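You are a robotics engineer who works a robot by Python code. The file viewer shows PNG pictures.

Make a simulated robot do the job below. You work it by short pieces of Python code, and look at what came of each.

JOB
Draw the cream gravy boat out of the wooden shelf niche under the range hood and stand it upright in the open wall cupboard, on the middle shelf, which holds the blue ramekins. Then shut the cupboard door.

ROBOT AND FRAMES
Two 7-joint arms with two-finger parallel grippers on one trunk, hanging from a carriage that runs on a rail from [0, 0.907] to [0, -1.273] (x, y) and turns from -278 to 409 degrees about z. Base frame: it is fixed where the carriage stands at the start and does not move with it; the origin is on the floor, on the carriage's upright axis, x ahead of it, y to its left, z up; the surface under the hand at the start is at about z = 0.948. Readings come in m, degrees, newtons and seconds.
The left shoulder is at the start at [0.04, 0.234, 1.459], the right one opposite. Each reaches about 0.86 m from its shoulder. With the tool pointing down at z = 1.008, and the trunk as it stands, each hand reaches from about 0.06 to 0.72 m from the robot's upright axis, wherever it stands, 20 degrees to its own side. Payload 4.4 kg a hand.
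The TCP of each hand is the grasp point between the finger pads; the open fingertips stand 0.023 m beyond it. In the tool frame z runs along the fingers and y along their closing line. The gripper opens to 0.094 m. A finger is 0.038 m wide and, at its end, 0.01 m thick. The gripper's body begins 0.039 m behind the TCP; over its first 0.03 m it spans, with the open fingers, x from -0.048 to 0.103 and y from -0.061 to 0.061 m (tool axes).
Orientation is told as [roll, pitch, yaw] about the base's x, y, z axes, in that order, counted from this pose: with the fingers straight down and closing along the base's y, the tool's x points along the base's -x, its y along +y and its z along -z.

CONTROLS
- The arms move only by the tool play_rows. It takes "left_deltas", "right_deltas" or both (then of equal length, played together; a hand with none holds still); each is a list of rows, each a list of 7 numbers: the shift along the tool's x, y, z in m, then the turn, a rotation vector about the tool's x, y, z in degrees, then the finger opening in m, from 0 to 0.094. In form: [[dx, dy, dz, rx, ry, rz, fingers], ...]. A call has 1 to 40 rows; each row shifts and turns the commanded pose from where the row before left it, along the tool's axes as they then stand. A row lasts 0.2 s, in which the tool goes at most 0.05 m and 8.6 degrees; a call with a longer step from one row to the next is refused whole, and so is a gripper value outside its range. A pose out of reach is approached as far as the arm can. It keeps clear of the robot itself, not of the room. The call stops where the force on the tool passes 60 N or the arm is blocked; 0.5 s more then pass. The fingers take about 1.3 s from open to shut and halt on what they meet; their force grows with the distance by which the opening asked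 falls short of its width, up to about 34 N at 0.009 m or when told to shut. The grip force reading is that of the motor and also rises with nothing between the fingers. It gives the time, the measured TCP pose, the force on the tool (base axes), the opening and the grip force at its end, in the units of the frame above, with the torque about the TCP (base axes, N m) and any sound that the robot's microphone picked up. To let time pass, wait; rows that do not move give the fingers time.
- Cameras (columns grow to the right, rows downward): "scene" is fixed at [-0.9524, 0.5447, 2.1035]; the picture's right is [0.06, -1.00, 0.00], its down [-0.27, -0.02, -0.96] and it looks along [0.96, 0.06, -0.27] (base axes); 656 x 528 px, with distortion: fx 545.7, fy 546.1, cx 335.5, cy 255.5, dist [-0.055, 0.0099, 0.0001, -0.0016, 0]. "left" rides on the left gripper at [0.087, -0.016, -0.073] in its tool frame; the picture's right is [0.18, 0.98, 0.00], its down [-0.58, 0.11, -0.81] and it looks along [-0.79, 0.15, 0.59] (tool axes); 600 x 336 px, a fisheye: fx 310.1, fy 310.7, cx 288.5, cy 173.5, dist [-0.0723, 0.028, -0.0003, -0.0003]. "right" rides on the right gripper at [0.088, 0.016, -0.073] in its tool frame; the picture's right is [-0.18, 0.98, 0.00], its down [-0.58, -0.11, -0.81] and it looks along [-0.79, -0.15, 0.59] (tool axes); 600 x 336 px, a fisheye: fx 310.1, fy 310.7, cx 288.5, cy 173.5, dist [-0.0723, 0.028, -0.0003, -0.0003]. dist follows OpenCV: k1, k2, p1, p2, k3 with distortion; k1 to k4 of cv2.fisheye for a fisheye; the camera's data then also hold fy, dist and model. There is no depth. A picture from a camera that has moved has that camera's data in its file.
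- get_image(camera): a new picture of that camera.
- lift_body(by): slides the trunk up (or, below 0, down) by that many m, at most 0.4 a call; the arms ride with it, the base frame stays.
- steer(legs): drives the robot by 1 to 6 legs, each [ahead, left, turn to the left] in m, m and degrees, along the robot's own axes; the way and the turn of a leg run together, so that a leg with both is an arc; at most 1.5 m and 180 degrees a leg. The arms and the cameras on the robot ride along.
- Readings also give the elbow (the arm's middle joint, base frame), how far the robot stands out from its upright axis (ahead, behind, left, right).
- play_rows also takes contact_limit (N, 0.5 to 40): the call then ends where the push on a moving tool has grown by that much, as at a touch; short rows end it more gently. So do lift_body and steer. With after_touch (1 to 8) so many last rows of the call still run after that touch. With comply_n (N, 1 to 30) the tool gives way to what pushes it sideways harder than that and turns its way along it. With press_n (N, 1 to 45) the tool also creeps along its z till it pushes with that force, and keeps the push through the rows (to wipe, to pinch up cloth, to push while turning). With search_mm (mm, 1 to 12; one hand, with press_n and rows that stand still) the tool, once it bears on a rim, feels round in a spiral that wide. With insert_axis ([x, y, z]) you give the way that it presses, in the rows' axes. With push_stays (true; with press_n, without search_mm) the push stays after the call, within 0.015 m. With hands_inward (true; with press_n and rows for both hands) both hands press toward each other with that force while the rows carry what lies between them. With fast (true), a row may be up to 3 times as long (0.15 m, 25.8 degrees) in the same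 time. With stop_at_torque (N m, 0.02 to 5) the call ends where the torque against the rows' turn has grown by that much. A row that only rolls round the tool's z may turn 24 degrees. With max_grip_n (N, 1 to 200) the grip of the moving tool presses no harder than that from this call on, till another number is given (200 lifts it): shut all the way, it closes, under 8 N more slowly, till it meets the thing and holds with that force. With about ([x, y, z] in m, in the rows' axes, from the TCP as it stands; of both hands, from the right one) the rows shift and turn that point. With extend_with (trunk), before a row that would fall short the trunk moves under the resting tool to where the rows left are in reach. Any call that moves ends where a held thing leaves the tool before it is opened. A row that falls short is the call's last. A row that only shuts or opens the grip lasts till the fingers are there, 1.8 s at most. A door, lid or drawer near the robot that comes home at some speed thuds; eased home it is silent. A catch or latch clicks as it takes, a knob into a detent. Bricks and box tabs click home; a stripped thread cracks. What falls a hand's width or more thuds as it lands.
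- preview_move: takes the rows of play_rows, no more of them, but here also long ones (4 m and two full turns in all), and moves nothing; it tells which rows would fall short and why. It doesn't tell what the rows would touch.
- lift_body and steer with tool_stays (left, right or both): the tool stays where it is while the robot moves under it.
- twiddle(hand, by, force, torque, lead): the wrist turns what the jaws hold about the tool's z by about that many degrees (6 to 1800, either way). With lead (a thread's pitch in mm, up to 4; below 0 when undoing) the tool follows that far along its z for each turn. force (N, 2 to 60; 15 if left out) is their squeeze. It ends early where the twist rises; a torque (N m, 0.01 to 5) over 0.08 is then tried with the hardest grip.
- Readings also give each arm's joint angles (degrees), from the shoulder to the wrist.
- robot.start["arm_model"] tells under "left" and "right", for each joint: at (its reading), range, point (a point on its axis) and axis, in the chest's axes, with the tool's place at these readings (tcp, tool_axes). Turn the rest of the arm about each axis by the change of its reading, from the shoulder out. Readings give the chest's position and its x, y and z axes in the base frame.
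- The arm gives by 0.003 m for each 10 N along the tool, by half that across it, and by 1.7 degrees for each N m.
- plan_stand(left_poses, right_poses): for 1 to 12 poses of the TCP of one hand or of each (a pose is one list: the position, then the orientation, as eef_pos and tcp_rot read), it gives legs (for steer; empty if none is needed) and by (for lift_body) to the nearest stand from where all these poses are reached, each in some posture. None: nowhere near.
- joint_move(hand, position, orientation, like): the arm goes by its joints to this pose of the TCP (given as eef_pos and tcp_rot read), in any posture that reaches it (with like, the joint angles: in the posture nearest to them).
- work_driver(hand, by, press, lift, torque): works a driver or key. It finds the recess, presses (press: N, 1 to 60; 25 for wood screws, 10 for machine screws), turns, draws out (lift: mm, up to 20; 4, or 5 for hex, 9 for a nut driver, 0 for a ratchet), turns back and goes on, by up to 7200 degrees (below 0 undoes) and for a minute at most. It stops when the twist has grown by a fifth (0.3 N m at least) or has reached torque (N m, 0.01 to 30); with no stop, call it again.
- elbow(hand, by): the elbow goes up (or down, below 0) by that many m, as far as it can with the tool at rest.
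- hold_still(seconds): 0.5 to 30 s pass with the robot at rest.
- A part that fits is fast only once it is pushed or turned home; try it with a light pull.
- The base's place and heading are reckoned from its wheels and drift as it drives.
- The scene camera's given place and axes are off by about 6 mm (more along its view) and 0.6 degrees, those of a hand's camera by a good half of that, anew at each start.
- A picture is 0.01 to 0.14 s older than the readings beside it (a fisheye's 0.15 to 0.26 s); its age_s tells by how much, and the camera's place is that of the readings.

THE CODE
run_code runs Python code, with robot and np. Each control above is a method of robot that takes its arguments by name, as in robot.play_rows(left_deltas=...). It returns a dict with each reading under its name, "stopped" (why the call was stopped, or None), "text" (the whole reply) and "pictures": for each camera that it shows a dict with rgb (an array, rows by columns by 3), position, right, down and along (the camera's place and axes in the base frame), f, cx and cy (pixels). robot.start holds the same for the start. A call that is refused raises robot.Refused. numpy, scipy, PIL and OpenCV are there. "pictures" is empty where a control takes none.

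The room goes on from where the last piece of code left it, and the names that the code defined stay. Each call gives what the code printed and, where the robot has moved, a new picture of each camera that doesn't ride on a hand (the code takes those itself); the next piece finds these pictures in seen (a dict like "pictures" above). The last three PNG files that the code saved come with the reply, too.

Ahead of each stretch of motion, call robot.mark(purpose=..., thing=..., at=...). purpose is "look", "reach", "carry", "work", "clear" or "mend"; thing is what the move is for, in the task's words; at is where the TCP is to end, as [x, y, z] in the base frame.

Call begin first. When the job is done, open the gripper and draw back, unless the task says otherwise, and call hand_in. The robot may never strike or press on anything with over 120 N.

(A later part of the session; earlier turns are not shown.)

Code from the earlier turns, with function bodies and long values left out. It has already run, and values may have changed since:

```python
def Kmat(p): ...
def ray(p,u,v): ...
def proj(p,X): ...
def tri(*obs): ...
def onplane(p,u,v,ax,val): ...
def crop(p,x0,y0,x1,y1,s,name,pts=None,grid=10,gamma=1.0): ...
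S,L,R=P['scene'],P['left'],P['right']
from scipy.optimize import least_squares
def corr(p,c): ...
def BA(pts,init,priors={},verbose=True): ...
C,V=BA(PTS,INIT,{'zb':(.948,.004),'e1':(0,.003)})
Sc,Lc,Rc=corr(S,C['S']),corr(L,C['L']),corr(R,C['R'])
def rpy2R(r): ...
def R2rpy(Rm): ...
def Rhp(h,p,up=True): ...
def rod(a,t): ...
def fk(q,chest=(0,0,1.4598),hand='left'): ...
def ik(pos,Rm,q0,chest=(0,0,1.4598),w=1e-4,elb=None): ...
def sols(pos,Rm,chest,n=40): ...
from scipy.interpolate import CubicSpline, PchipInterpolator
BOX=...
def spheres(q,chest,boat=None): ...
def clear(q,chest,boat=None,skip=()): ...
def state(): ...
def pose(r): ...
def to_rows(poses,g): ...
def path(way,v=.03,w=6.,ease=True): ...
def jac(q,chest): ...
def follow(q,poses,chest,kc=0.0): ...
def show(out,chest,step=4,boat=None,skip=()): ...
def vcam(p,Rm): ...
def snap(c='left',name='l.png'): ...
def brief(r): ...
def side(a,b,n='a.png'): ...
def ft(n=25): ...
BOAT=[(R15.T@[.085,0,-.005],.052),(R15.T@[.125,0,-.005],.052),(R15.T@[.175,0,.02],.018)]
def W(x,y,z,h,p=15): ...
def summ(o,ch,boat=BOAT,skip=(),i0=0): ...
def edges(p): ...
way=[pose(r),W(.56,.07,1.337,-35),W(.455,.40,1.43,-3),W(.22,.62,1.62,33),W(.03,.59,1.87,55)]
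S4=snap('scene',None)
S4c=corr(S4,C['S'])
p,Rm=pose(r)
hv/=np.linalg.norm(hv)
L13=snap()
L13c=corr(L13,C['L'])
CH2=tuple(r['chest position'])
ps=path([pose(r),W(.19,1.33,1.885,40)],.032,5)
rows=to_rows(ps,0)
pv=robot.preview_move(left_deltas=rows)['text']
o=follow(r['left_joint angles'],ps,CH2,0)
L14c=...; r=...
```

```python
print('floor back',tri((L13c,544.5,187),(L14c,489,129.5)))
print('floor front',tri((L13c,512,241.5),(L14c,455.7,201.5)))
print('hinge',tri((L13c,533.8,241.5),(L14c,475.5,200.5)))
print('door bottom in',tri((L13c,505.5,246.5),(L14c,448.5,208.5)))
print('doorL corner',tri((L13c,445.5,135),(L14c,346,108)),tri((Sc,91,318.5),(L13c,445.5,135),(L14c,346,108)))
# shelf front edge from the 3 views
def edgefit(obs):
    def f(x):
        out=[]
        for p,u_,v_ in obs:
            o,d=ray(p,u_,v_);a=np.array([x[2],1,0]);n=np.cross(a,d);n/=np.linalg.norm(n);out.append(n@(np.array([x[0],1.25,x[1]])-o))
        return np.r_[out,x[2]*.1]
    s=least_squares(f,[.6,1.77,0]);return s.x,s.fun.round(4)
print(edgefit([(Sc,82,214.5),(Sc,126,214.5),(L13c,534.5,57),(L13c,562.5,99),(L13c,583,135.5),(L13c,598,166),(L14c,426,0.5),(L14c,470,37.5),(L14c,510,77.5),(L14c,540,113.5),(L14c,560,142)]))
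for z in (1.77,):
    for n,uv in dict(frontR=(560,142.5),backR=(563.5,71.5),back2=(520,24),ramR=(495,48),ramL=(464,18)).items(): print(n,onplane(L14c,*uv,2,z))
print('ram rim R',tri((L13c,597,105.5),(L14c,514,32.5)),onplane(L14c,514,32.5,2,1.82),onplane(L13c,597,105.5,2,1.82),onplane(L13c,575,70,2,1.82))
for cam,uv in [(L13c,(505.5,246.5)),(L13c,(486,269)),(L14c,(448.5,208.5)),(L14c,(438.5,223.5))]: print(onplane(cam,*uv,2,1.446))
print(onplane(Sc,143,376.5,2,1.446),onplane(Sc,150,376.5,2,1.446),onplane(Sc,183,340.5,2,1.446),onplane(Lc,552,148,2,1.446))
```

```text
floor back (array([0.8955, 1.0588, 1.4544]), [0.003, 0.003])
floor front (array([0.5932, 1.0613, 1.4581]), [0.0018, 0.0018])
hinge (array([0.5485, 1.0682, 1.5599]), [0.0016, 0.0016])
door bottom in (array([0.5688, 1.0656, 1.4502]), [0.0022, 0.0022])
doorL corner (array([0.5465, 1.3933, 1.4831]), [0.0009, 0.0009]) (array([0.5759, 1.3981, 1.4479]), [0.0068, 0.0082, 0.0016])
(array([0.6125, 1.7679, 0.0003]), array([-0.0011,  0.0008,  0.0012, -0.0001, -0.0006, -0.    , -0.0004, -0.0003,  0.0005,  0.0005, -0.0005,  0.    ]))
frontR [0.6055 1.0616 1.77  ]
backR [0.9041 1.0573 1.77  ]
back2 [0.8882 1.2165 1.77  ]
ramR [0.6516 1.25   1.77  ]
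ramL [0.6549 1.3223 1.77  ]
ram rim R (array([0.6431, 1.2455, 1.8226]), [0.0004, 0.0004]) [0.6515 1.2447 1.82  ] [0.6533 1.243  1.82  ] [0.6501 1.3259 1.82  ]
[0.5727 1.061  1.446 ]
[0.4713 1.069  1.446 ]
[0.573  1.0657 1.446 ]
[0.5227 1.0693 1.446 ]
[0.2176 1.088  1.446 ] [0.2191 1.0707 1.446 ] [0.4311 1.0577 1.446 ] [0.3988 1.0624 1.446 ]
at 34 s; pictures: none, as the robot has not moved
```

```python
BOX.pop('door');BOX['cside']=((.59,1.03,1.44),(.89,1.062,2.5));BOX['cmid']=((.605,1.05,1.75),(.89,1.75,1.769));BOX['ram']=((.612,1.243,1.769),(.69,1.33,1.823))
for i,x in enumerate(np.arange(.219,.58,.06)): BOX[f'door{i}']=((x,1.04,1.446),(x+.06,1.091-(x-.219)*.072,2.5))
way=[pose(r),W(.29,1.255,1.87,12),W(.40,1.195,1.85,-8),W(.54,1.172,1.84,-7.5),W(.652,1.162,1.828,-6)]
ps=path(way,.028,4.5);rows=to_rows(ps,0);pv=robot.preview_move(left_deltas=rows+to_rows([way[-1],W(.652,1.162,1.805,-6)],0))['text'];print(len(rows),pv)
o=follow(r['left_joint angles'],ps,CH2,0);show(o,CH2,2,BOAT,skip=('cmid',));summ(o,CH2,None)
```

```text
23 every row is in reach
   0 [  42.  133.   20.  100.   91.  -88. -139.] [0.19 1.33 1.89] el [-0.11  1.32  1.68] err 0.000 0.124 ('up', 'door0')
   2 [  41.  132.   22.  100.   93.  -86. -140.] [0.2  1.32 1.89] el [-0.11  1.33  1.67] err 0.000 0.124 ('up', 'door0')
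   4 [  38.  130.   25.  101.   96.  -82. -140.] [0.23 1.29 1.88] el [-0.09  1.34  1.68] err 0.000 0.117 ('body', 'door0')
   6 [  33.  128.   28.  102.   99.  -76. -141.] [0.27 1.27 1.87] el [-0.07  1.34  1.68] err 0.000 0.097 ('body', 'door0')
   8 [  28.  126.   31.  102.  103.  -70. -144.] [0.3  1.25 1.87] el [-0.05  1.35  1.68] err 0.000 0.082 ('body', 'door0')
   10 [  22.  125.   34.  102.  106.  -63. -147.] [0.34 1.22 1.86] el [-0.02  1.35  1.68] err 0.000 0.066 ('body', 'door0')
   12 [  13.  126.   37.  100.  109.  -56. -151.] [0.39 1.2  1.85] el [0.01 1.35 1.69] err 0.000 0.054 ('body', 'door1')
   14 [   5.  128.   39.   96.  111.  -49. -154.] [0.44 1.19 1.85] el [0.04 1.34 1.71] err 0.000 0.042 ('boat', 'ram')
   16 [  -3.  132.   39.   90.  111.  -44. -154.] [0.49 1.18 1.84] el [0.08 1.32 1.73] err 0.000 0.034 ('boat', 'ram')
   18 [ -11.  137.   41.   84.  110.  -41. -154.] [0.55 1.17 1.84] el [0.12 1.3  1.74] err 0.000 0.031 ('boat', 'ram')
   20 [ -20.  140.   46.   75.  108.  -40. -155.] [0.6  1.17 1.83] el [0.16 1.28 1.74] err 0.000 0.035 ('boat', 'ram')
   22 [ -28.  143.   52.   67.  107.  -41. -158.] [0.64 1.16 1.83] el [0.21 1.26 1.73] err 0.000 0.02 ('body', 'ram')
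   23 [ -31.  143.   54.   65.  106.  -41. -158.] [0.65 1.16 1.83] el [0.22 1.26 1.72] err 0.000 0.015 ('body', 'ram')
   margin [35.  4. 93. 42. 53. 27. 14.] min|q6| 40.0 maxstep 5.0 err 0.000 (np.float64(0.015), 'body', 'ram')
at 34 s; pictures: scene
```

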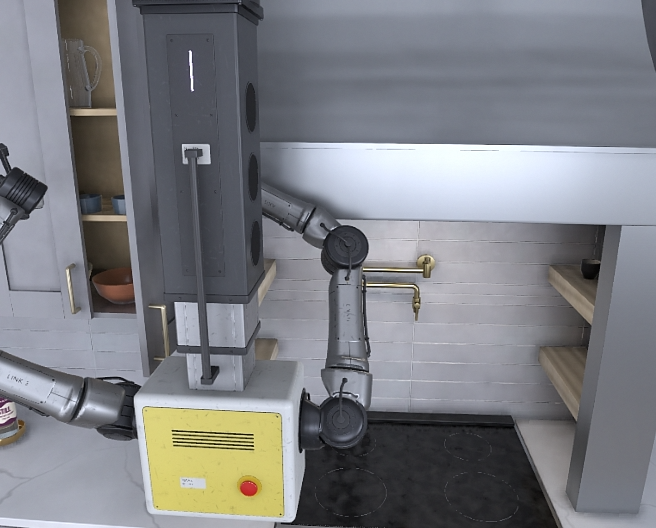

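```python
way[-1]=W(.652,1.161,1.831,-6);way[-2]=W(.54,1.171,1.843,-7.5)
ps=path(way,.026,4.5);rows=to_rows(ps,0)
robot.mark(purpose='carry',thing='cream gravy boat',at=[.652,1.161,1.815])
r=robot.play_rows(left_deltas=rows);brief(r)
L15=snap();L15c=corr(L15,C['L']);print(edges(L15))
crop(L15c,0,0,600,336,2,'a.png',pts=[(.61,y,1.768) for y in np.arange(1.06,1.41,.02)]+[(x,1.06,1.768) for x in np.arange(.61,.9,.02)],grid=20,gamma=.7)
```

```text
stopped None
clock 40.0
left_eef_pos [0.6541, 1.162, 1.8311]
left_tcp_rot [-0.4, 75.3, 173.7]
left_ft_force [-0.1, 0.5, -3.7]
left_ft_torque [0.03, 0.42, 0.02]
left_opening 0.0132
left_grasp_force 34.3
left_joint angles [-31.9, 142.6, 57.2, 63.6, 103.8, -43.1, -158.9]
left_elbow [0.222, 1.2624, 1.7136]
robot x, y, heading [0.0013, 0.8199, -0.9]
chest position [0.0004, 0.8223, 1.4601]
stands out [0.679, 0.094, 0.52, 0.3]
left joints allow a turn about the tool's z of [10.0, -330.0]
[228.26 353.26 382.46  20.91  66.62]
at 40 s; pictures: scene, l.png, a.png
```

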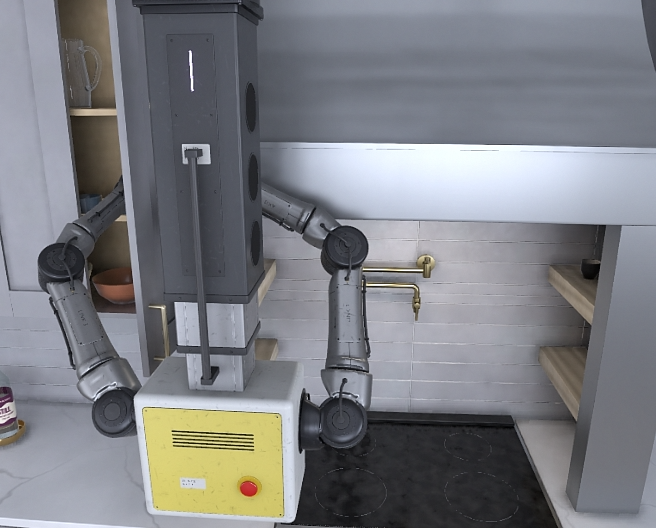

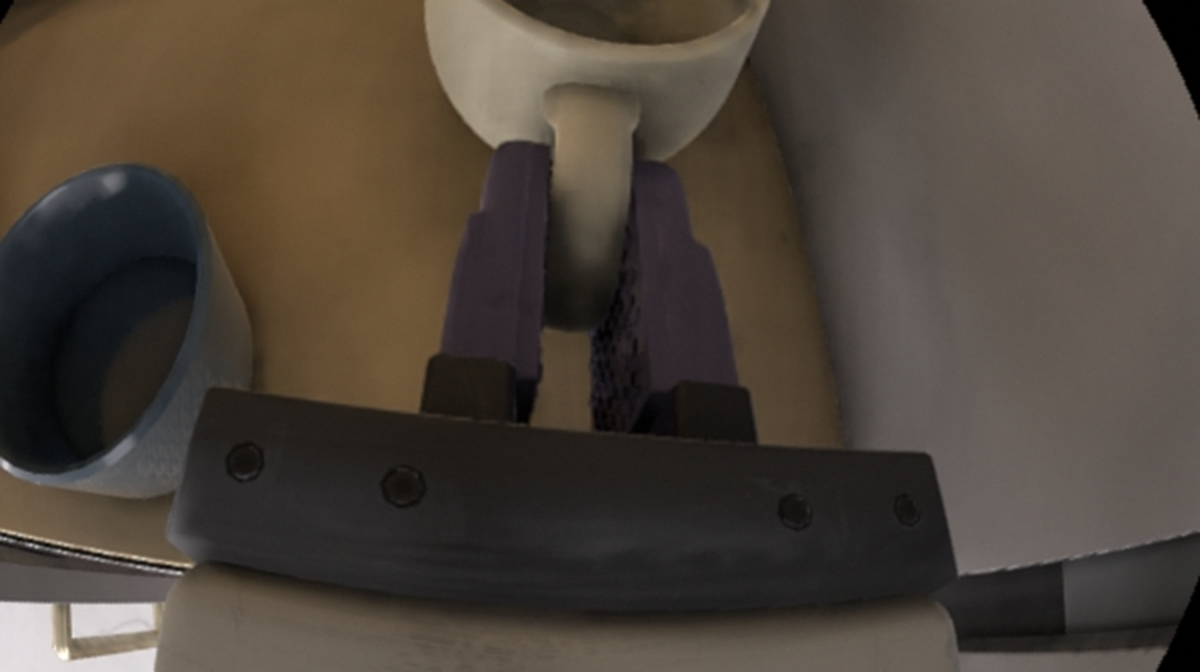

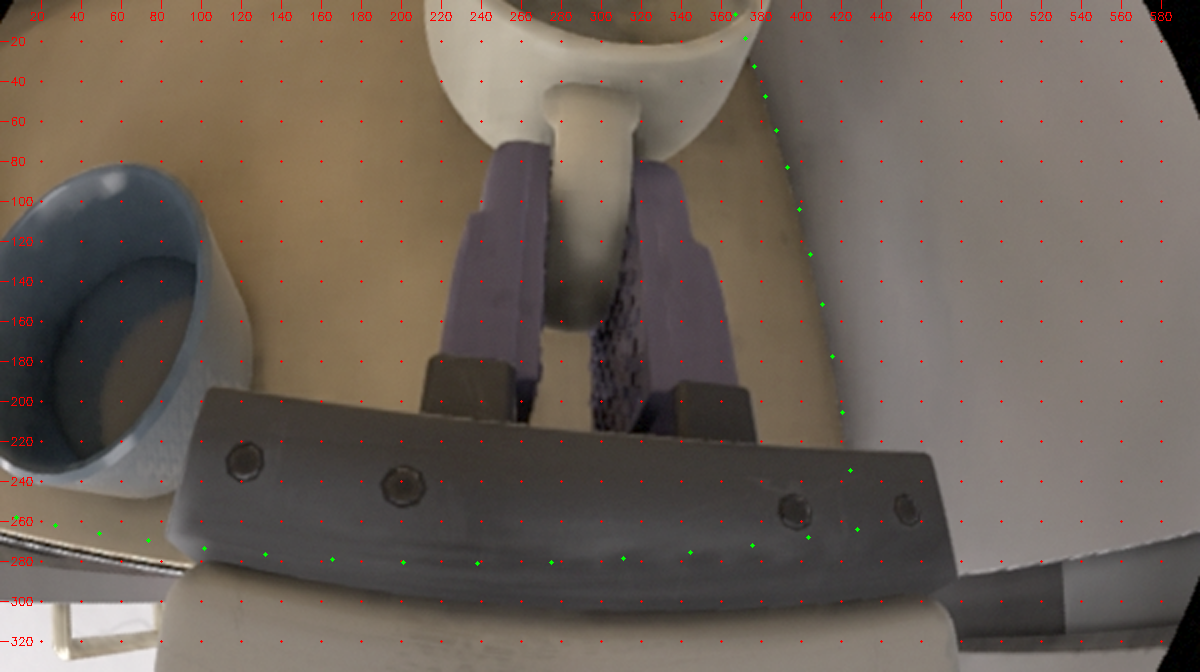

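```python
p,Rm=pose(r)
rows=[[*(Rm.T@[0,0,-d]),0,0,0,0.0] for d in [.003,.004,.002]+[.001]*12]
r=robot.play_rows(left_deltas=rows,contact_limit=3.0);brief(r)
L16=snap();print(edges(L16))
```

```text
stopped stopped in row 11 (left hand): the force on the tool changed by as much as was asked; the commanded pose now lies on the row's line, as far along as the tool got
clock 42.8
left_eef_pos [0.6527, 1.1616, 1.8176]
left_tcp_rot [-1.0, 75.9, 173.4]
left_ft_force [0.8, 0.4, -1.9]
left_ft_torque [0.02, 0.3, -0.01]
left_opening 0.0132
left_grasp_force 33.6
left_joint angles [-31.3, 141.1, 55.6, 67.7, 101.0, -40.7, -155.3]
left_elbow [0.2169, 1.2684, 1.7151]
robot x, y, heading [0.0013, 0.8199, -0.9]
chest position [0.0005, 0.8223, 1.4601]
stands out [0.679, 0.094, 0.529, 0.3]
left joints allow a turn about the tool's z of [10.0, -330.0]
stopped in row 11 (left hand) the force on the tool changed by as much as was asked; the commanded pose now lies on the row's line, as far along as the tool got
[228.14 353.46 382.44  20.92  66.52]
at 43 s; pictures: scene, l.png
```

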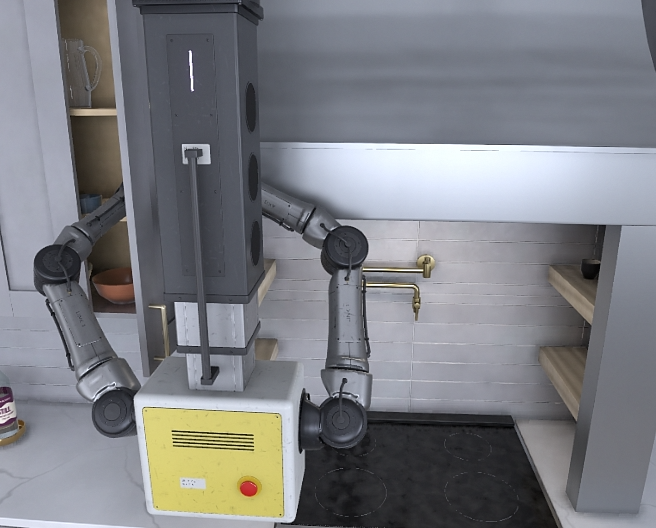

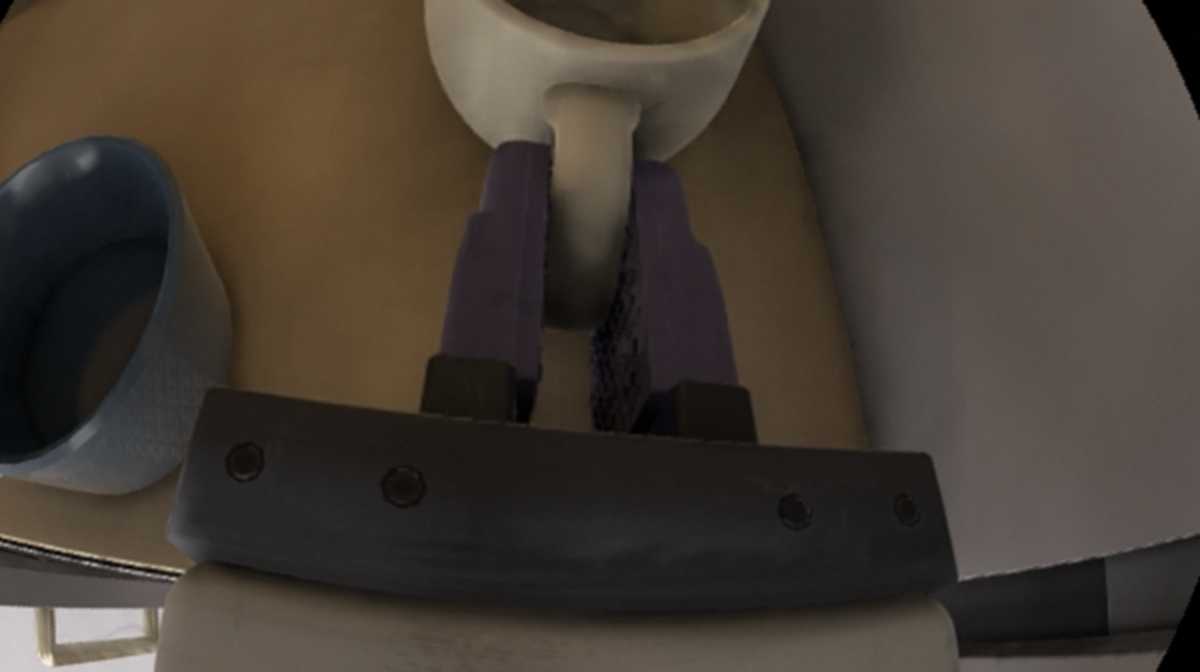

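```python
p,Rm=pose(r)
hv=np.array([np.cos(np.radians(-6)),np.sin(np.radians(-6)),0])
wayA=[(p,Rm),(p-hv*.055+[0,0,.014],Rhp(-6,13)),W(.49,1.187,1.88,-5,2)]
psA=path(wayA,.028,4);oA=follow(r['left_joint angles'],psA,CH2,0);show(oA,CH2,3)
wayB=[wayA[-1],W(.27,1.195,1.88,-3,2),W(.17,1.16,1.88,0,2),W(.155,1.09,1.88,0,2),W(.18,1.04,1.88,2,2),W(.232,1.04,1.88,8,2)]
psB=path(wayB,.03,4);oB=follow(oA[-1][0],psB,CH2,0);show(oB,CH2,3)
Hh=np.array([.58,1.05]);wayC=[wayB[-1]]+[W(Hh[0]-.32*np.cos(a)-.028,Hh[1]+.32*np.sin(a)-.015,1.88-.03*a,15,2) for a in np.radians([10,30,50,70,90])]
psC=path(wayC,.03,4);oC=follow(oB[-1][0],psC,CH2,0);show(oC,CH2,3)
allp=psA[::2]+psB[::2]+psC[::2]+[psC[-1]]
print(len(allp),robot.preview_move(left_deltas=to_rows(allp,.02))['text'])
```

```text
0 [ -32.  141.   57.   68.  100.  -41. -154.] [0.65 1.16 1.82] el [0.22 1.27 1.71] err 0.000 0.016 ('body', 'ram')
   3 [ -27.  136.   59.   77.   95.  -45. -150.] [0.6  1.17 1.83] el [0.19 1.3  1.71] err 0.000 0.037 ('body', 'door4')
   6 [ -19.  129.   59.   87.   89.  -47. -144.] [0.53 1.18 1.86] el [0.14 1.33 1.7 ] err 0.000 0.041 ('body', 'door3')
   9 [ -13.  125.   60.   92.   85.  -47. -141.] [0.49 1.19 1.88] el [0.11 1.35 1.69] err 0.000 0.049 ('body', 'door3')
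   0 [ -13.  125.   60.   92.   85.  -47. -141.] [0.49 1.19 1.88] el [0.11 1.35 1.69] err 0.000 0.049 ('body', 'door3')
   3 [  -7.  121.   60.   98.   86.  -54. -140.] [0.43 1.19 1.88] el [0.08 1.36 1.67] err 0.000 0.049 ('body', 'door2')
   6 [   2.  116.   62.  106.   89.  -64. -140.] [0.35 1.19 1.88] el [0.05 1.38 1.65] err 0.000 0.044 ('body', 'door0')
   9 [  12.  113.   65.  110.   93.  -75. -139.] [0.26 1.19 1.88] el [0.02 1.39 1.63] err 0.000 0.044 ('body', 'door0')
   12 [  20.  115.   69.  113.   98.  -85. -134.] [0.18 1.17 1.88] el [-0.01  1.38  1.64] err 0.000 0.082 ('body', 'door0')
   15 [  21.  124.   71.  115.  102.  -85. -123.] [0.16 1.09 1.88] el [-0.03  1.35  1.68] err 0.000 0.102 ('body', 'door0')
   18 [  17.  134.   69.  116.   96.  -82. -113.] [0.2  1.04 1.88] el [-0.03  1.31  1.73] err 0.000 0.053 ('body', 'door0')
   20 [  14.  136.   67.  116.   92.  -82. -111.] [0.23 1.04 1.88] el [-0.02  1.3   1.74] err 0.000 0.025 ('body', 'door0')
   0 [  13.  136.   68.  116.   92.  -83. -111.] [0.23 1.04 1.88] el [-0.01  1.3   1.74] err 0.000 0.025 ('body', 'door0')
   3 [  14.  131.   65.  117.   87.  -88. -114.] [0.24 1.1  1.87] el [-0.01  1.32  1.72] err 0.000 0.006 ('body', 'door0')
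   6 [  14.  120.   60.  116.   81.  -85. -124.] [0.27 1.18 1.87] el [0.01 1.37 1.67] err 0.000 0.008 ('body', 'door0')
   9 [  10.  112.   57.  112.   75.  -79. -133.] [0.32 1.25 1.86] el [0.03 1.39 1.63] err 0.000 0.072 ('wr', 'door0')
   12 [   3.  110.   54.  104.   71.  -69. -139.] [0.38 1.31 1.85] el [0.05 1.4  1.62] err 0.000 0.112 ('wr', 'door0')
   15 [  -6.  114.   51.   93.   69.  -56. -140.] [0.46 1.34 1.84] el [0.08 1.39 1.63] err 0.000 0.119 ('up', 'door0')
   18 [ -17.  121.   50.   81.   70.  -45. -140.] [0.54 1.35 1.83] el [0.12 1.37 1.66] err 0.000 0.072 ('body', 'doorL')
   19 [ -18.  122.   50.   80.   70.  -44. -140.] [0.55 1.36 1.83] el [0.13 1.36 1.66] err 0.000 0.062 ('body', 'doorL')
27 every row is in reach
at 43 s; pictures: scene
```

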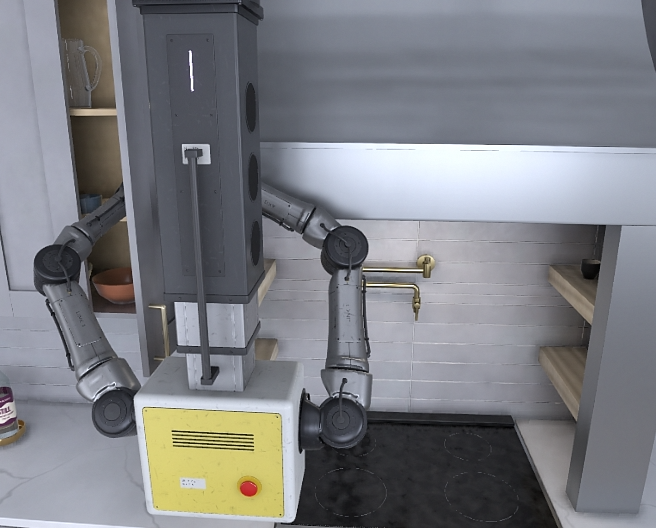

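```python
robot.mark(purpose='clear',thing='cream gravy boat',at=wayA[-1][0].tolist())
r=robot.play_rows(left_deltas=[[*(Rm.T@[0,0,-.001]),0,0,0,0.0],[0,0,0,0,0,0,.042]]);brief(r)
L17=snap(name='a.png')
if r['left_opening']>.035 and np.linalg.norm(r['left_ft_force'])<3:
    wayA[0]=pose(r)
    r=robot.play_rows(left_deltas=to_rows(path(wayA,.028,4),.042));brief(r)
L18=snap();L18c=corr(L18,C['L'])
```

```text
stopped None
clock 44.2
left_eef_pos [0.6524, 1.1628, 1.8156]
left_tcp_rot [-0.6, 75.4, 173.6]
left_ft_force [-0.7, -0.2, 0.5]
left_ft_torque [0.03, 0.0, 0.01]
left_opening 0.0423
left_grasp_force 0.0
left_joint angles [-31.4, 141.0, 55.6, 67.8, 101.3, -41.1, -155.5]
left_elbow [0.2183, 1.2722, 1.7117]
robot x, y, heading [0.0013, 0.8199, -0.9]
chest position [0.0006, 0.8224, 1.4601]
stands out [0.681, 0.094, 0.53, 0.3]
left joints allow a turn about the tool's z of [10.0, -330.0]
stopped None
clock 46.4
left_eef_pos [0.4898, 1.1868, 1.8813]
left_tcp_rot [7.2, 87.8, -177.9]
left_ft_force [-0.5, -0.2, -0.5]
left_ft_torque [-0.02, 0.0, 0.0]
left_opening 0.0423
left_grasp_force 0.1
left_joint angles [-8.5, 127.1, 52.2, 91.4, 88.8, -44.3, -141.2]
left_elbow [0.097, 1.3389, 1.698]
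robot x, y, heading [0.0013, 0.8199, -0.9]
chest position [0.0006, 0.8224, 1.4601]
stands out [0.513, 0.094, 0.6, 0.3]
left joints allow a turn about the tool's z of [30.0, -310.0]
at 46 s; pictures: scene, a.png, l.png
```

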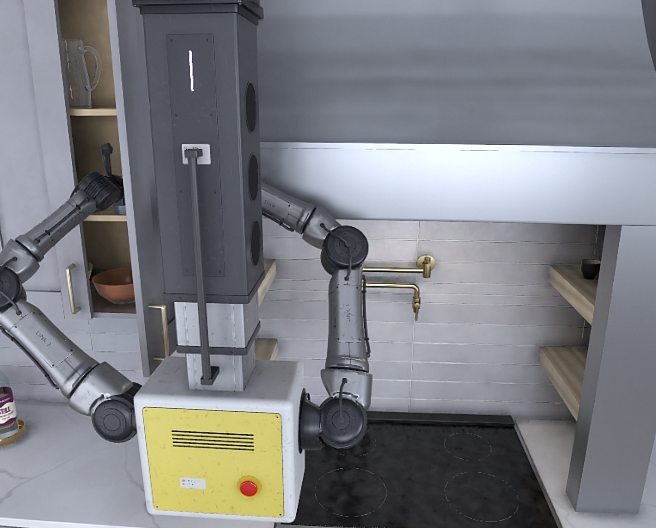

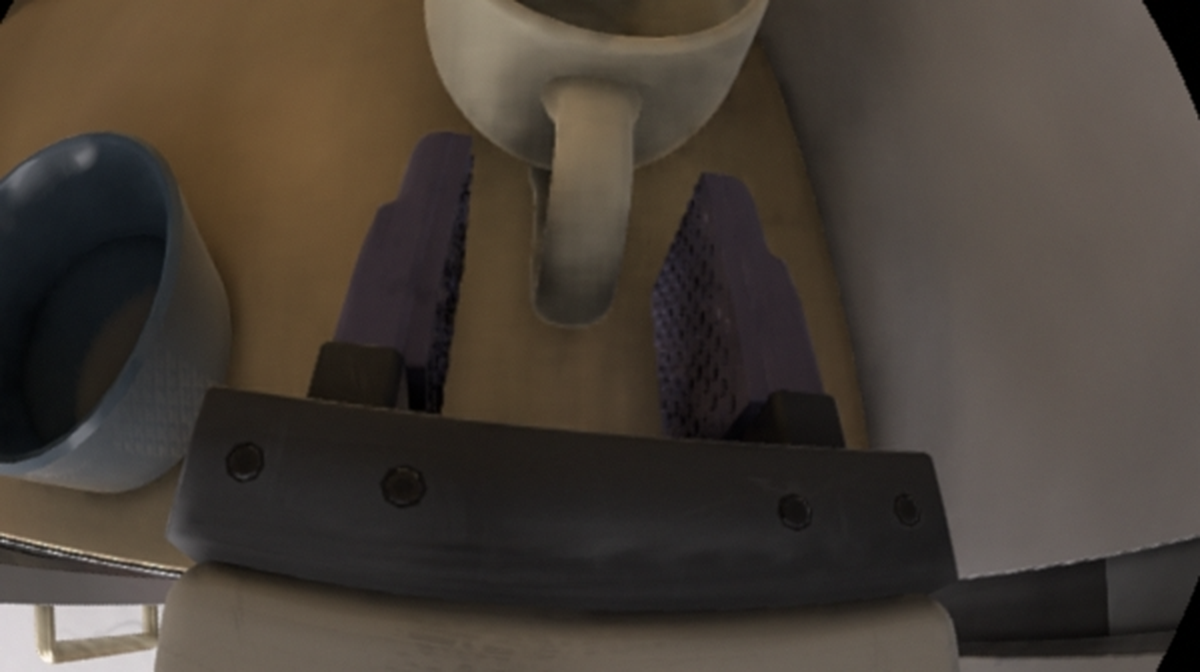

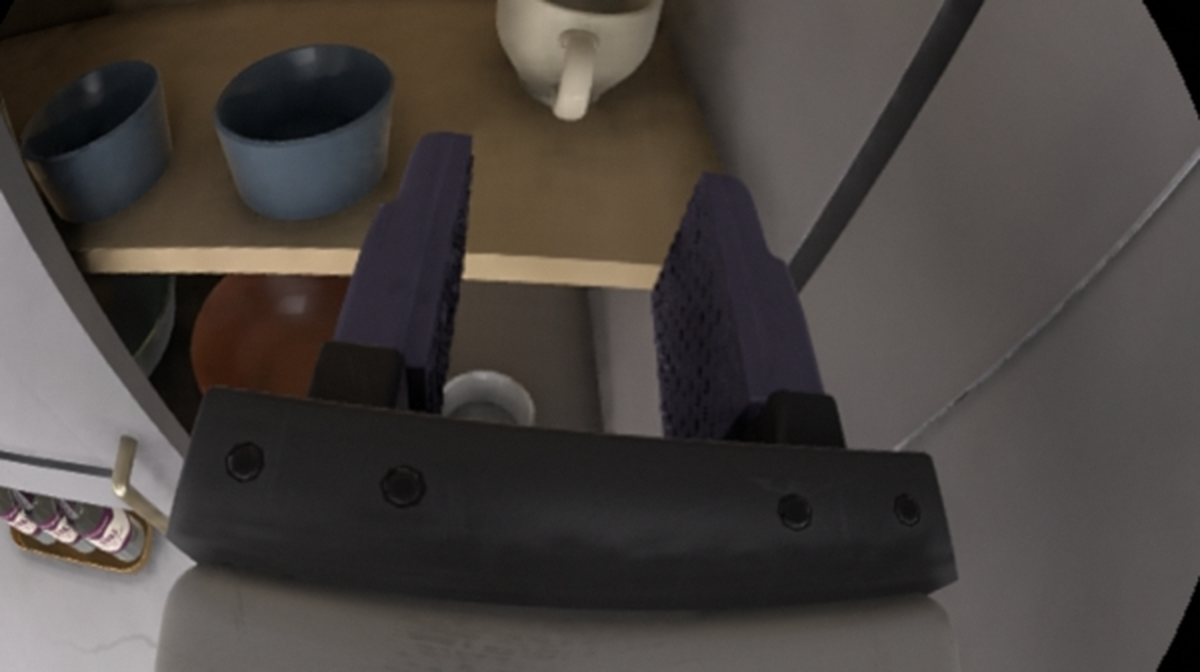

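```python
wayB=[pose(r),W(.28,1.195,1.88,-3,2),W(.185,1.17,1.88,0,2),W(.16,1.10,1.88,0,2)]
ps=path(wayB,.036,4);rows=to_rows(ps,np.clip(np.linspace(.038,-.02,len(ps)-1),0,1));pv=robot.preview_move(left_deltas=rows)['text'];print(len(rows),pv)
summ(follow(r['left_joint angles'],ps,CH2,0),CH2,None)
if pv.startswith('every'):
    robot.mark(purpose='reach',thing='cupboard door',at=[.235,1.045,1.88])
    r=robot.play_rows(left_deltas=rows);brief(r)
L19=snap(name=None);L19c=corr(L19,C['L']);S5=snap('scene',None)
crop(L18c,0,0,600,336,2,'a.png',grid=20,gamma=.8,pts=[(x,1.397,z) for x in(.572,.592) for z in np.arange(1.45,1.95,.05)])
crop(L19c,0,0,600,336,2,'b.png',grid=20,gamma=.8,pts=[(.225,y,z) for y in(1.069,1.088) for z in np.arange(1.446,1.95,.05)])
```

```text
13 every row is in reach
   margin [57. 20. 85. 29. 60. 34. 31.] min|q6| 44.0 maxstep 5.0 err 0.000 (np.float64(0.042), 'body', 'door0')
stopped None
clock 49.4
left_eef_pos [0.1627, 1.0991, 1.8788]
left_tcp_rot [1.3, 88.2, -178.6]
left_ft_force [-0.6, -0.7, -0.9]
left_ft_torque [0.02, -0.01, -0.03]
left_opening 0.0
left_grasp_force 26.5
left_joint angles [27.3, 125.1, 62.2, 115.4, 103.2, -80.5, -124.5]
left_elbow [-0.0509, 1.3482, 1.6774]
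robot x, y, heading [0.0013, 0.8199, -0.9]
chest position [-0.0, 0.8239, 1.4593]
stands out [0.354, 0.121, 0.604, 0.299]
left joints allow a turn about the tool's z of [50.0, -310.0]
at 49 s; pictures: scene, a.png, b.png
```

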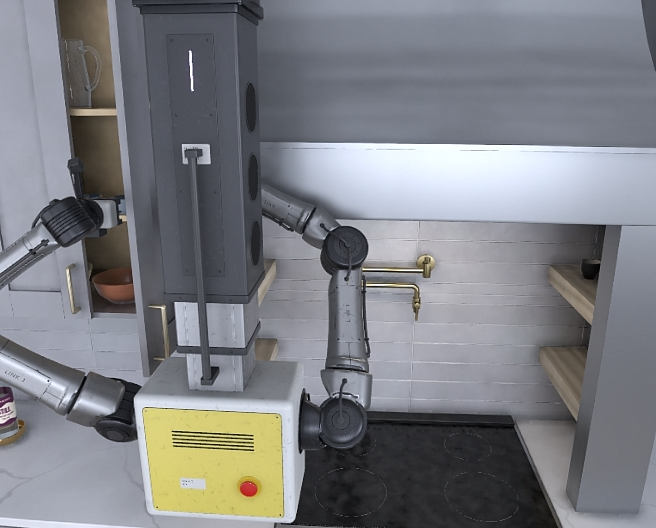

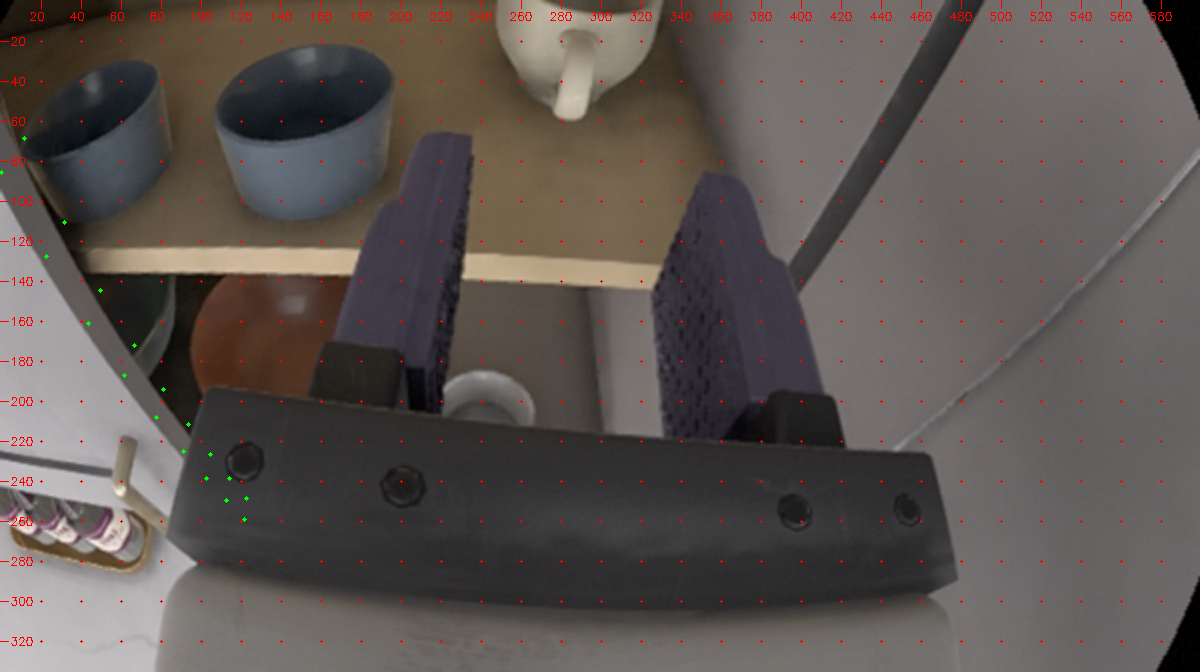

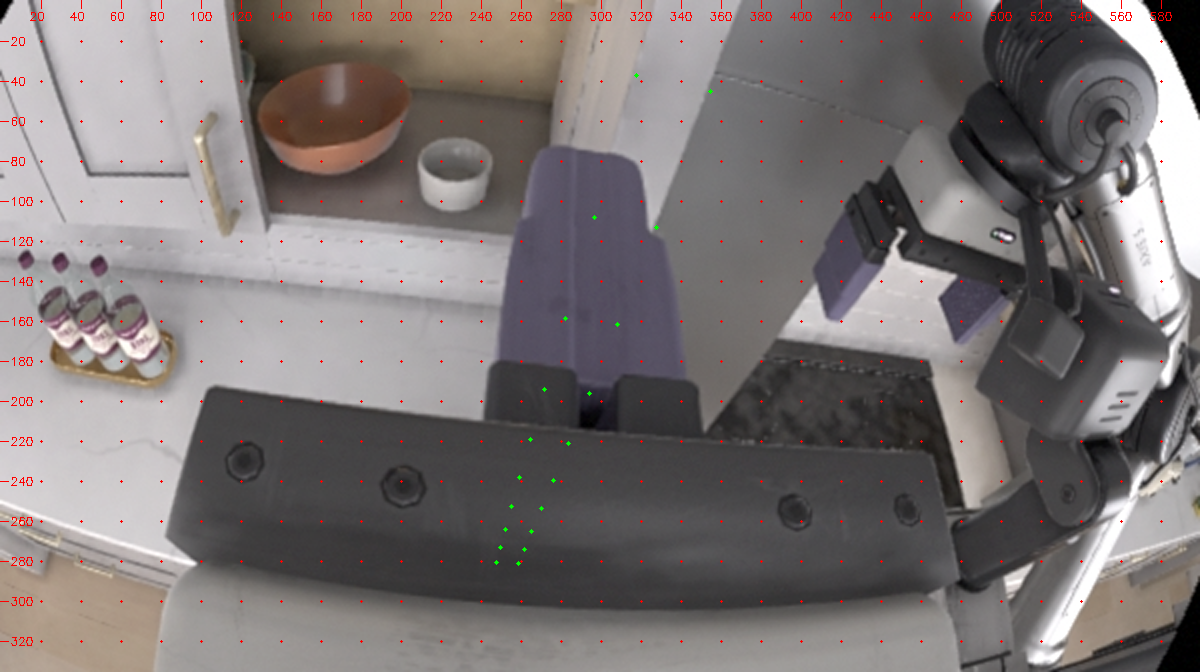

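```python
Hh=np.array([.571,1.044]);RHO=.316
def doorpose(th,h,z,gap=0.):
    t,hh=np.radians([th,h]);n=np.array([np.cos(t),np.sin(t)])
    c=Hh+RHO*np.array([-np.sin(t),np.cos(t)])-n*(.010*abs(np.sin(t-hh))+gap)-.023*np.array([np.cos(hh),np.sin(hh)])
    return W(c[0],c[1],z,h,2)
d0=doorpose(86,11,1.88,.008);print(d0[0])
ps=path([pose(r),W(.168,1.05,1.88,3,2),W(.195,1.036,1.88,7,2),d0],.022,4);rows=to_rows(ps,0);pv=robot.preview_move(left_deltas=rows)['text'];print(len(rows),pv)
for p,Rm in ps: print((p+Rm@[0,-.01,.023]).round(3))
if pv.startswith('every'):
    robot.mark(purpose='reach',thing='cupboard door',at=d0[0].tolist())
    r=robot.play_rows(left_deltas=rows);brief(r)
L20=snap()
```

```text
[0.232 1.044 1.88 ]
8 every row is in reach
[0.186 1.109 1.878]
[0.186 1.103 1.878]
[0.186 1.09  1.879]
[0.188 1.07  1.879]
[0.197 1.055 1.879]
[0.215 1.049 1.879]
[0.234 1.051 1.879]
[0.247 1.055 1.879]
[0.253 1.058 1.879]
stopped None
clock 51.4
left_eef_pos [0.2298, 1.0446, 1.8815]
left_tcp_rot [-3.6, 87.8, -172.6]
left_ft_force [-0.1, -0.4, -0.2]
left_ft_torque [-0.05, -0.02, 0.02]
left_opening 0.0
left_grasp_force 26.6
left_joint angles [20.8, 138.9, 57.9, 115.2, 95.0, -78.8, -111.0]
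left_elbow [-0.0465, 1.2865, 1.7471]
robot x, y, heading [0.0013, 0.8199, -0.9]
chest position [-0.0006, 0.8221, 1.4594]
stands out [0.354, 0.12, 0.54, 0.3]
left joints allow a turn about the tool's z of [60.0, -280.0]
at 51 s; pictures: scene, l.png
```

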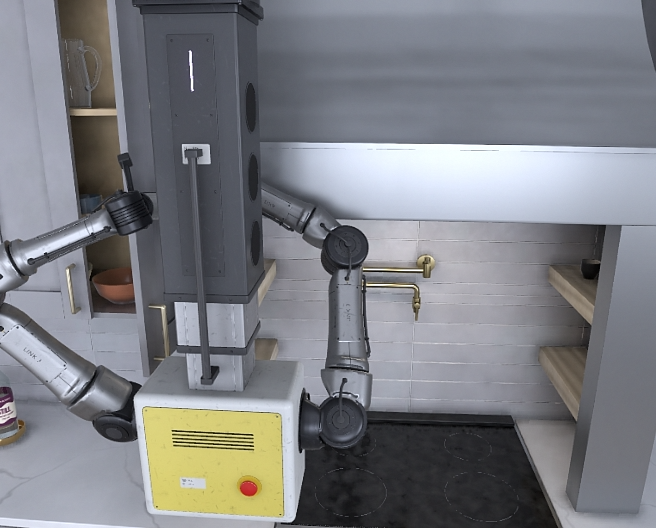

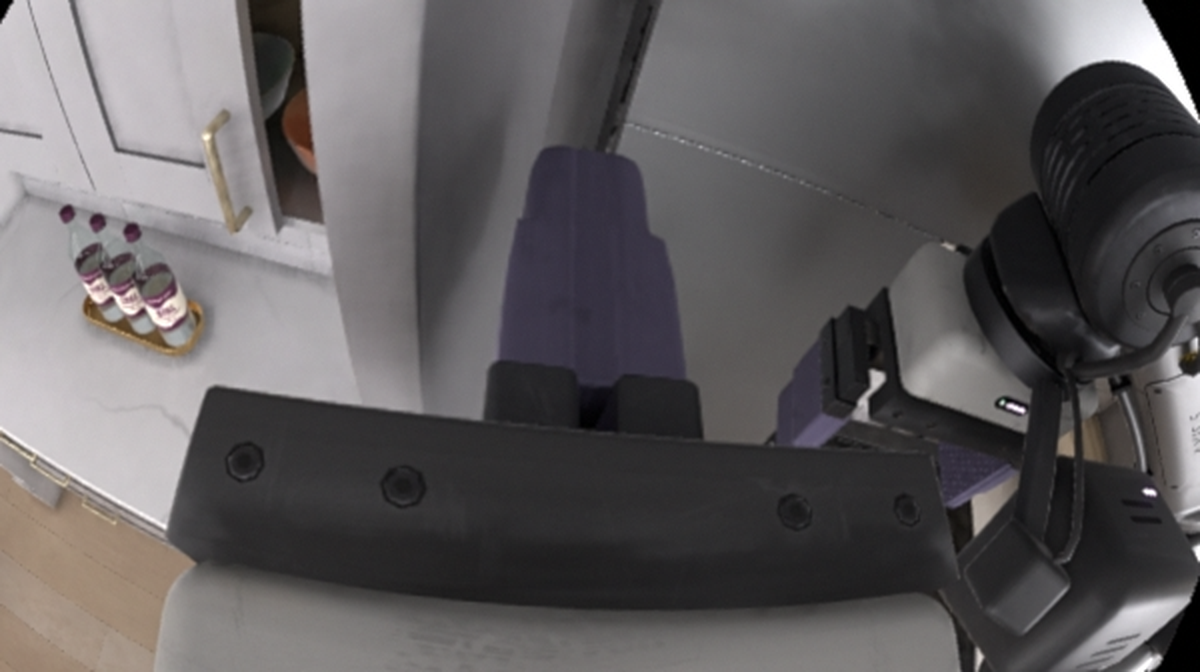

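```python
steps=np.array([.7,1.0,1.5,2.3]+[3.3]*19+[2.9,2.5,2.1,1.7,1.3,1.0]);th0=87.4;steps*= (th0-6)/steps.sum()
ths=th0-np.cumsum(steps)
hf=PchipInterpolator([0,20,55,87.4],[12,18,24,11])
ps=[pose(r)]+[doorpose(t,float(hf(t)),1.88) for t in ths]
rows=to_rows(ps,0);pv=robot.preview_move(left_deltas=rows)['text'];print(len(rows),pv)
if pv.startswith('every'):
    robot.mark(purpose='work',thing='cupboard door',at=doorpose(0,12,1.88)[0].tolist())
    r=robot.play_rows(left_deltas=rows);brief(r)
L21=snap()
```

```text
29 every row is in reach
stopped None
clock 57.4
left_eef_pos [0.5153, 1.3545, 1.8802]
left_tcp_rot [2.8, 87.9, -163.0]
left_ft_force [0.6, 0.0, 0.3]
left_ft_torque [0.02, 0.0, 0.01]
left_opening 0.0
left_grasp_force 26.2
left_joint angles [-8.4, 125.2, 43.3, 76.3, 81.7, -45.3, -147.0]
left_elbow [0.098, 1.3527, 1.6884]
robot x, y, heading [0.0013, 0.8199, -0.9]
chest position [0.0001, 0.8226, 1.4597]
stands out [0.535, 0.094, 0.607, 0.299]
left joints allow a turn about the tool's z of [20.0, -320.0]
heard click
at 57 s; pictures: scene, l.png
```

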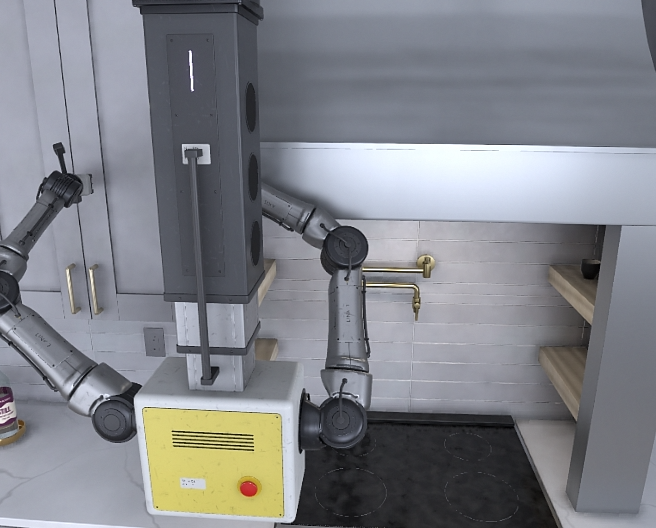

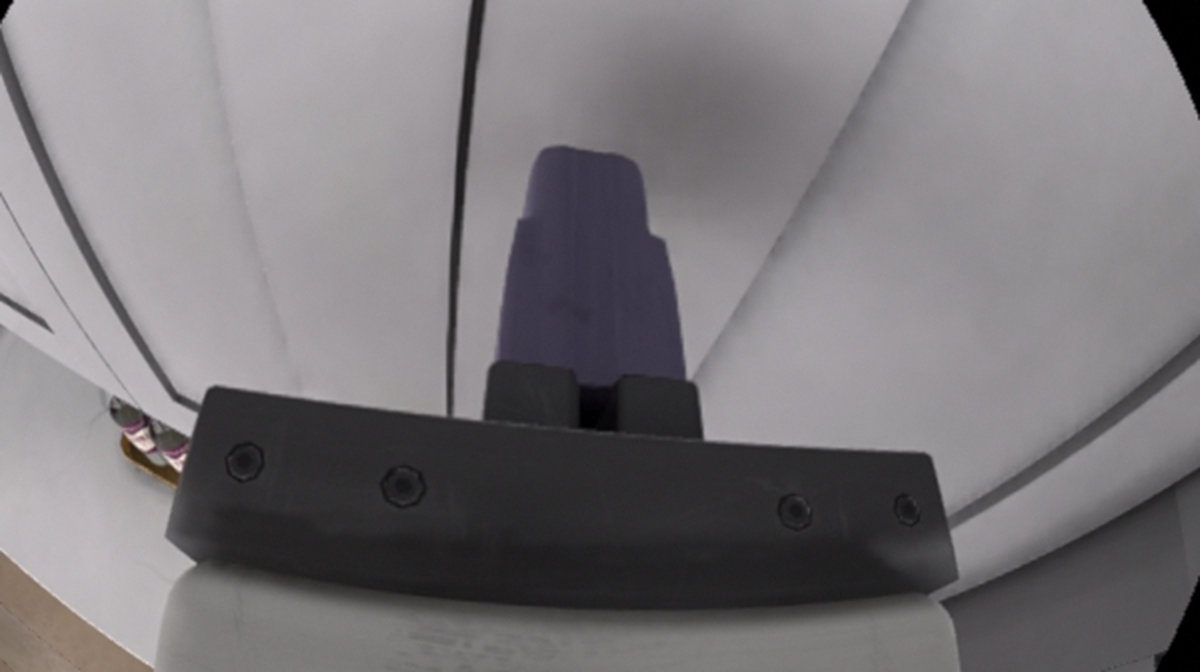

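```python
S6=snap('scene',None);S6c=corr(S6,C['S'])
crop(S6c,45,245,175,335,9,'a.png',gamma=1.2)
crop(S,45,245,175,335,9,'b.png',gamma=1.2)
L21c=corr(L21,C['L'])
for uv in [(482,296),(540,266),(598,233.5)]: print('right door bottom',onplane(L21c,*uv,2,1.448))
for uv in [(2,164),(30,180),(62,199)]: print('left door bottom',onplane(L21c,*uv,2,1.448))
```

```text
right door bottom [0.6558 0.834  1.448 ]
right door bottom [0.7799 0.5547 1.448 ]
right door bottom [ 1.0299 -0.0566  1.448 ]
left door bottom [0.5716 2.0329 1.448 ]
left door bottom [0.5757 1.8993 1.448 ]
left door bottom [0.5753 1.7775 1.448 ]
at 57 s; pictures: a.png, b.png
```

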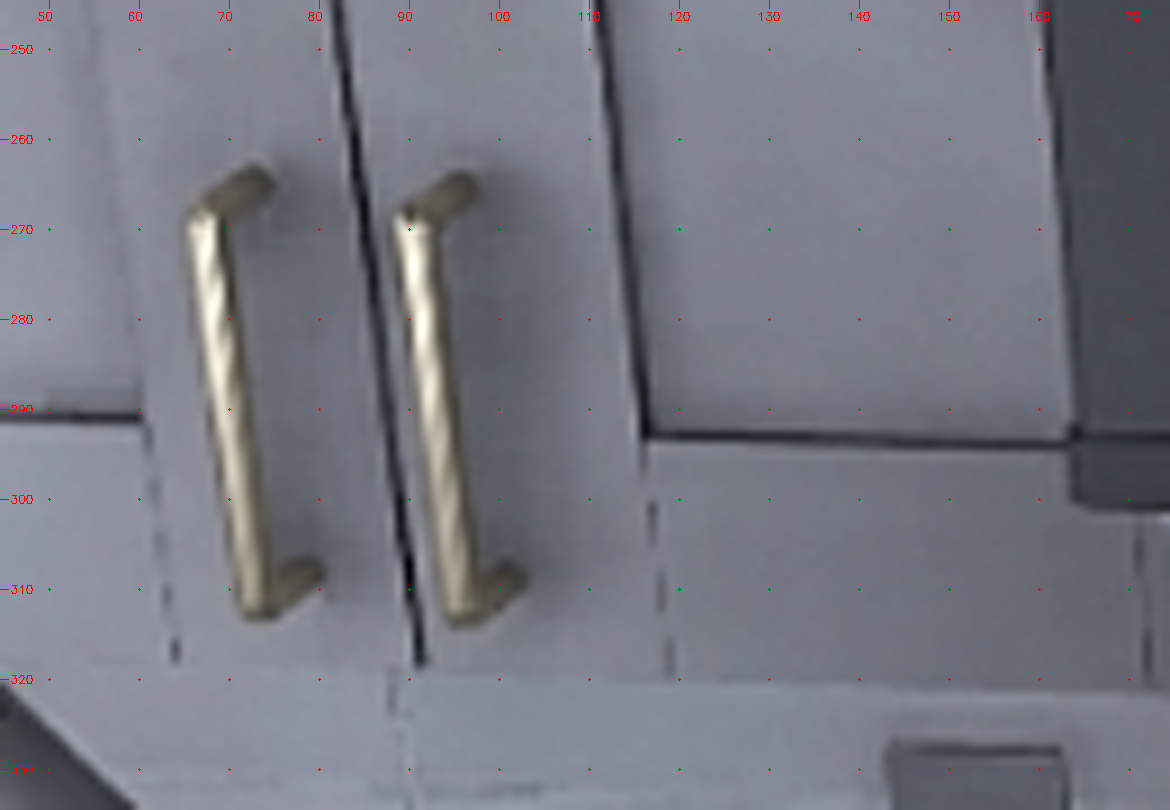

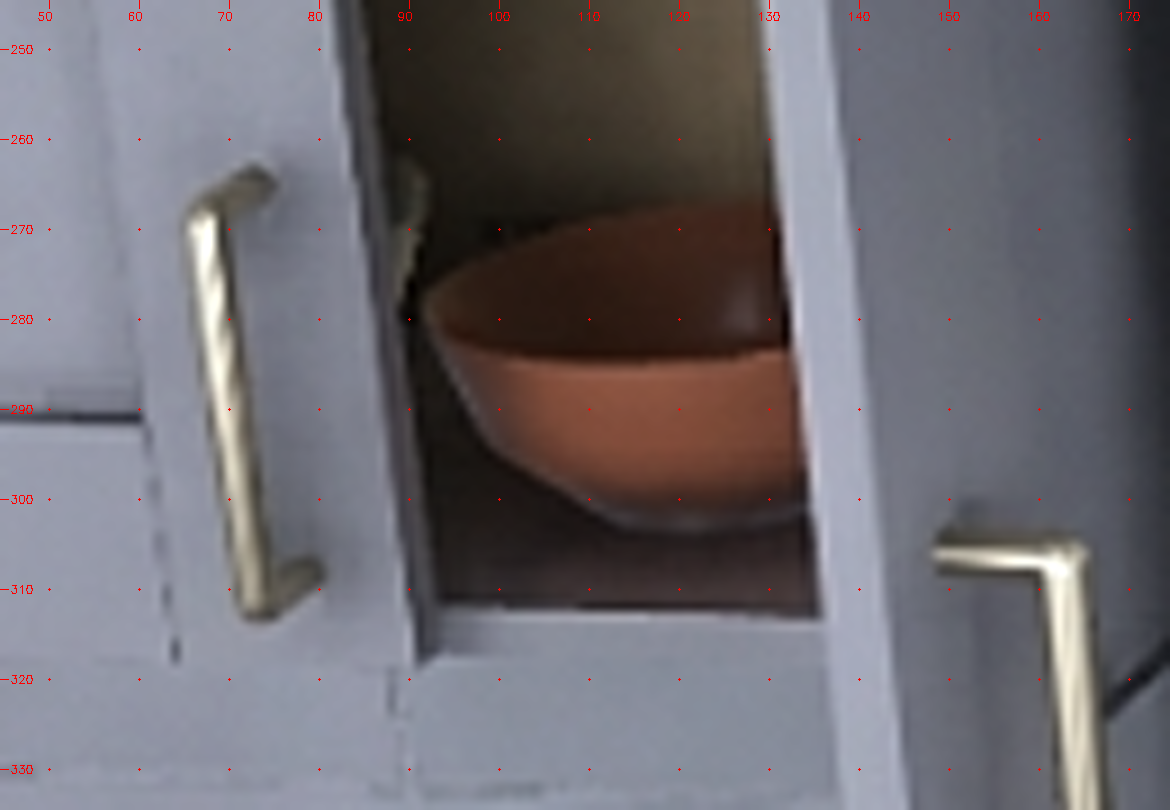

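```python
tg=W(.34,1.32,1.86,15,2)
ps=path([pose(r),tg],.035,5);rows=to_rows(ps,np.minimum(.094,np.linspace(.02,.11,len(ps)-1)))
robot.mark(purpose='clear',thing='cupboard door',at=tg[0].tolist())
r=robot.play_rows(left_deltas=rows);brief(r)
L22=snap()
```

```text
stopped None
clock 59.4
left_eef_pos [0.3394, 1.3176, 1.8568]
left_tcp_rot [-0.1, 88.5, -165.3]
left_ft_force [-0.2, -0.5, 0.1]
left_ft_torque [-0.03, 0.0, -0.02]
left_opening 0.0939
left_grasp_force 0.0
left_joint angles [19.0, 110.4, 42.1, 104.2, 76.5, -69.4, -142.2]
left_elbow [0.0176, 1.4019, 1.6122]
robot x, y, heading [0.0013, 0.8199, -0.9]
chest position [0.0001, 0.8226, 1.4601]
stands out [0.373, 0.094, 0.656, 0.3]
left joints allow a turn about the tool's z of [30.0, -310.0]
at 59 s; pictures: scene, l.png
```

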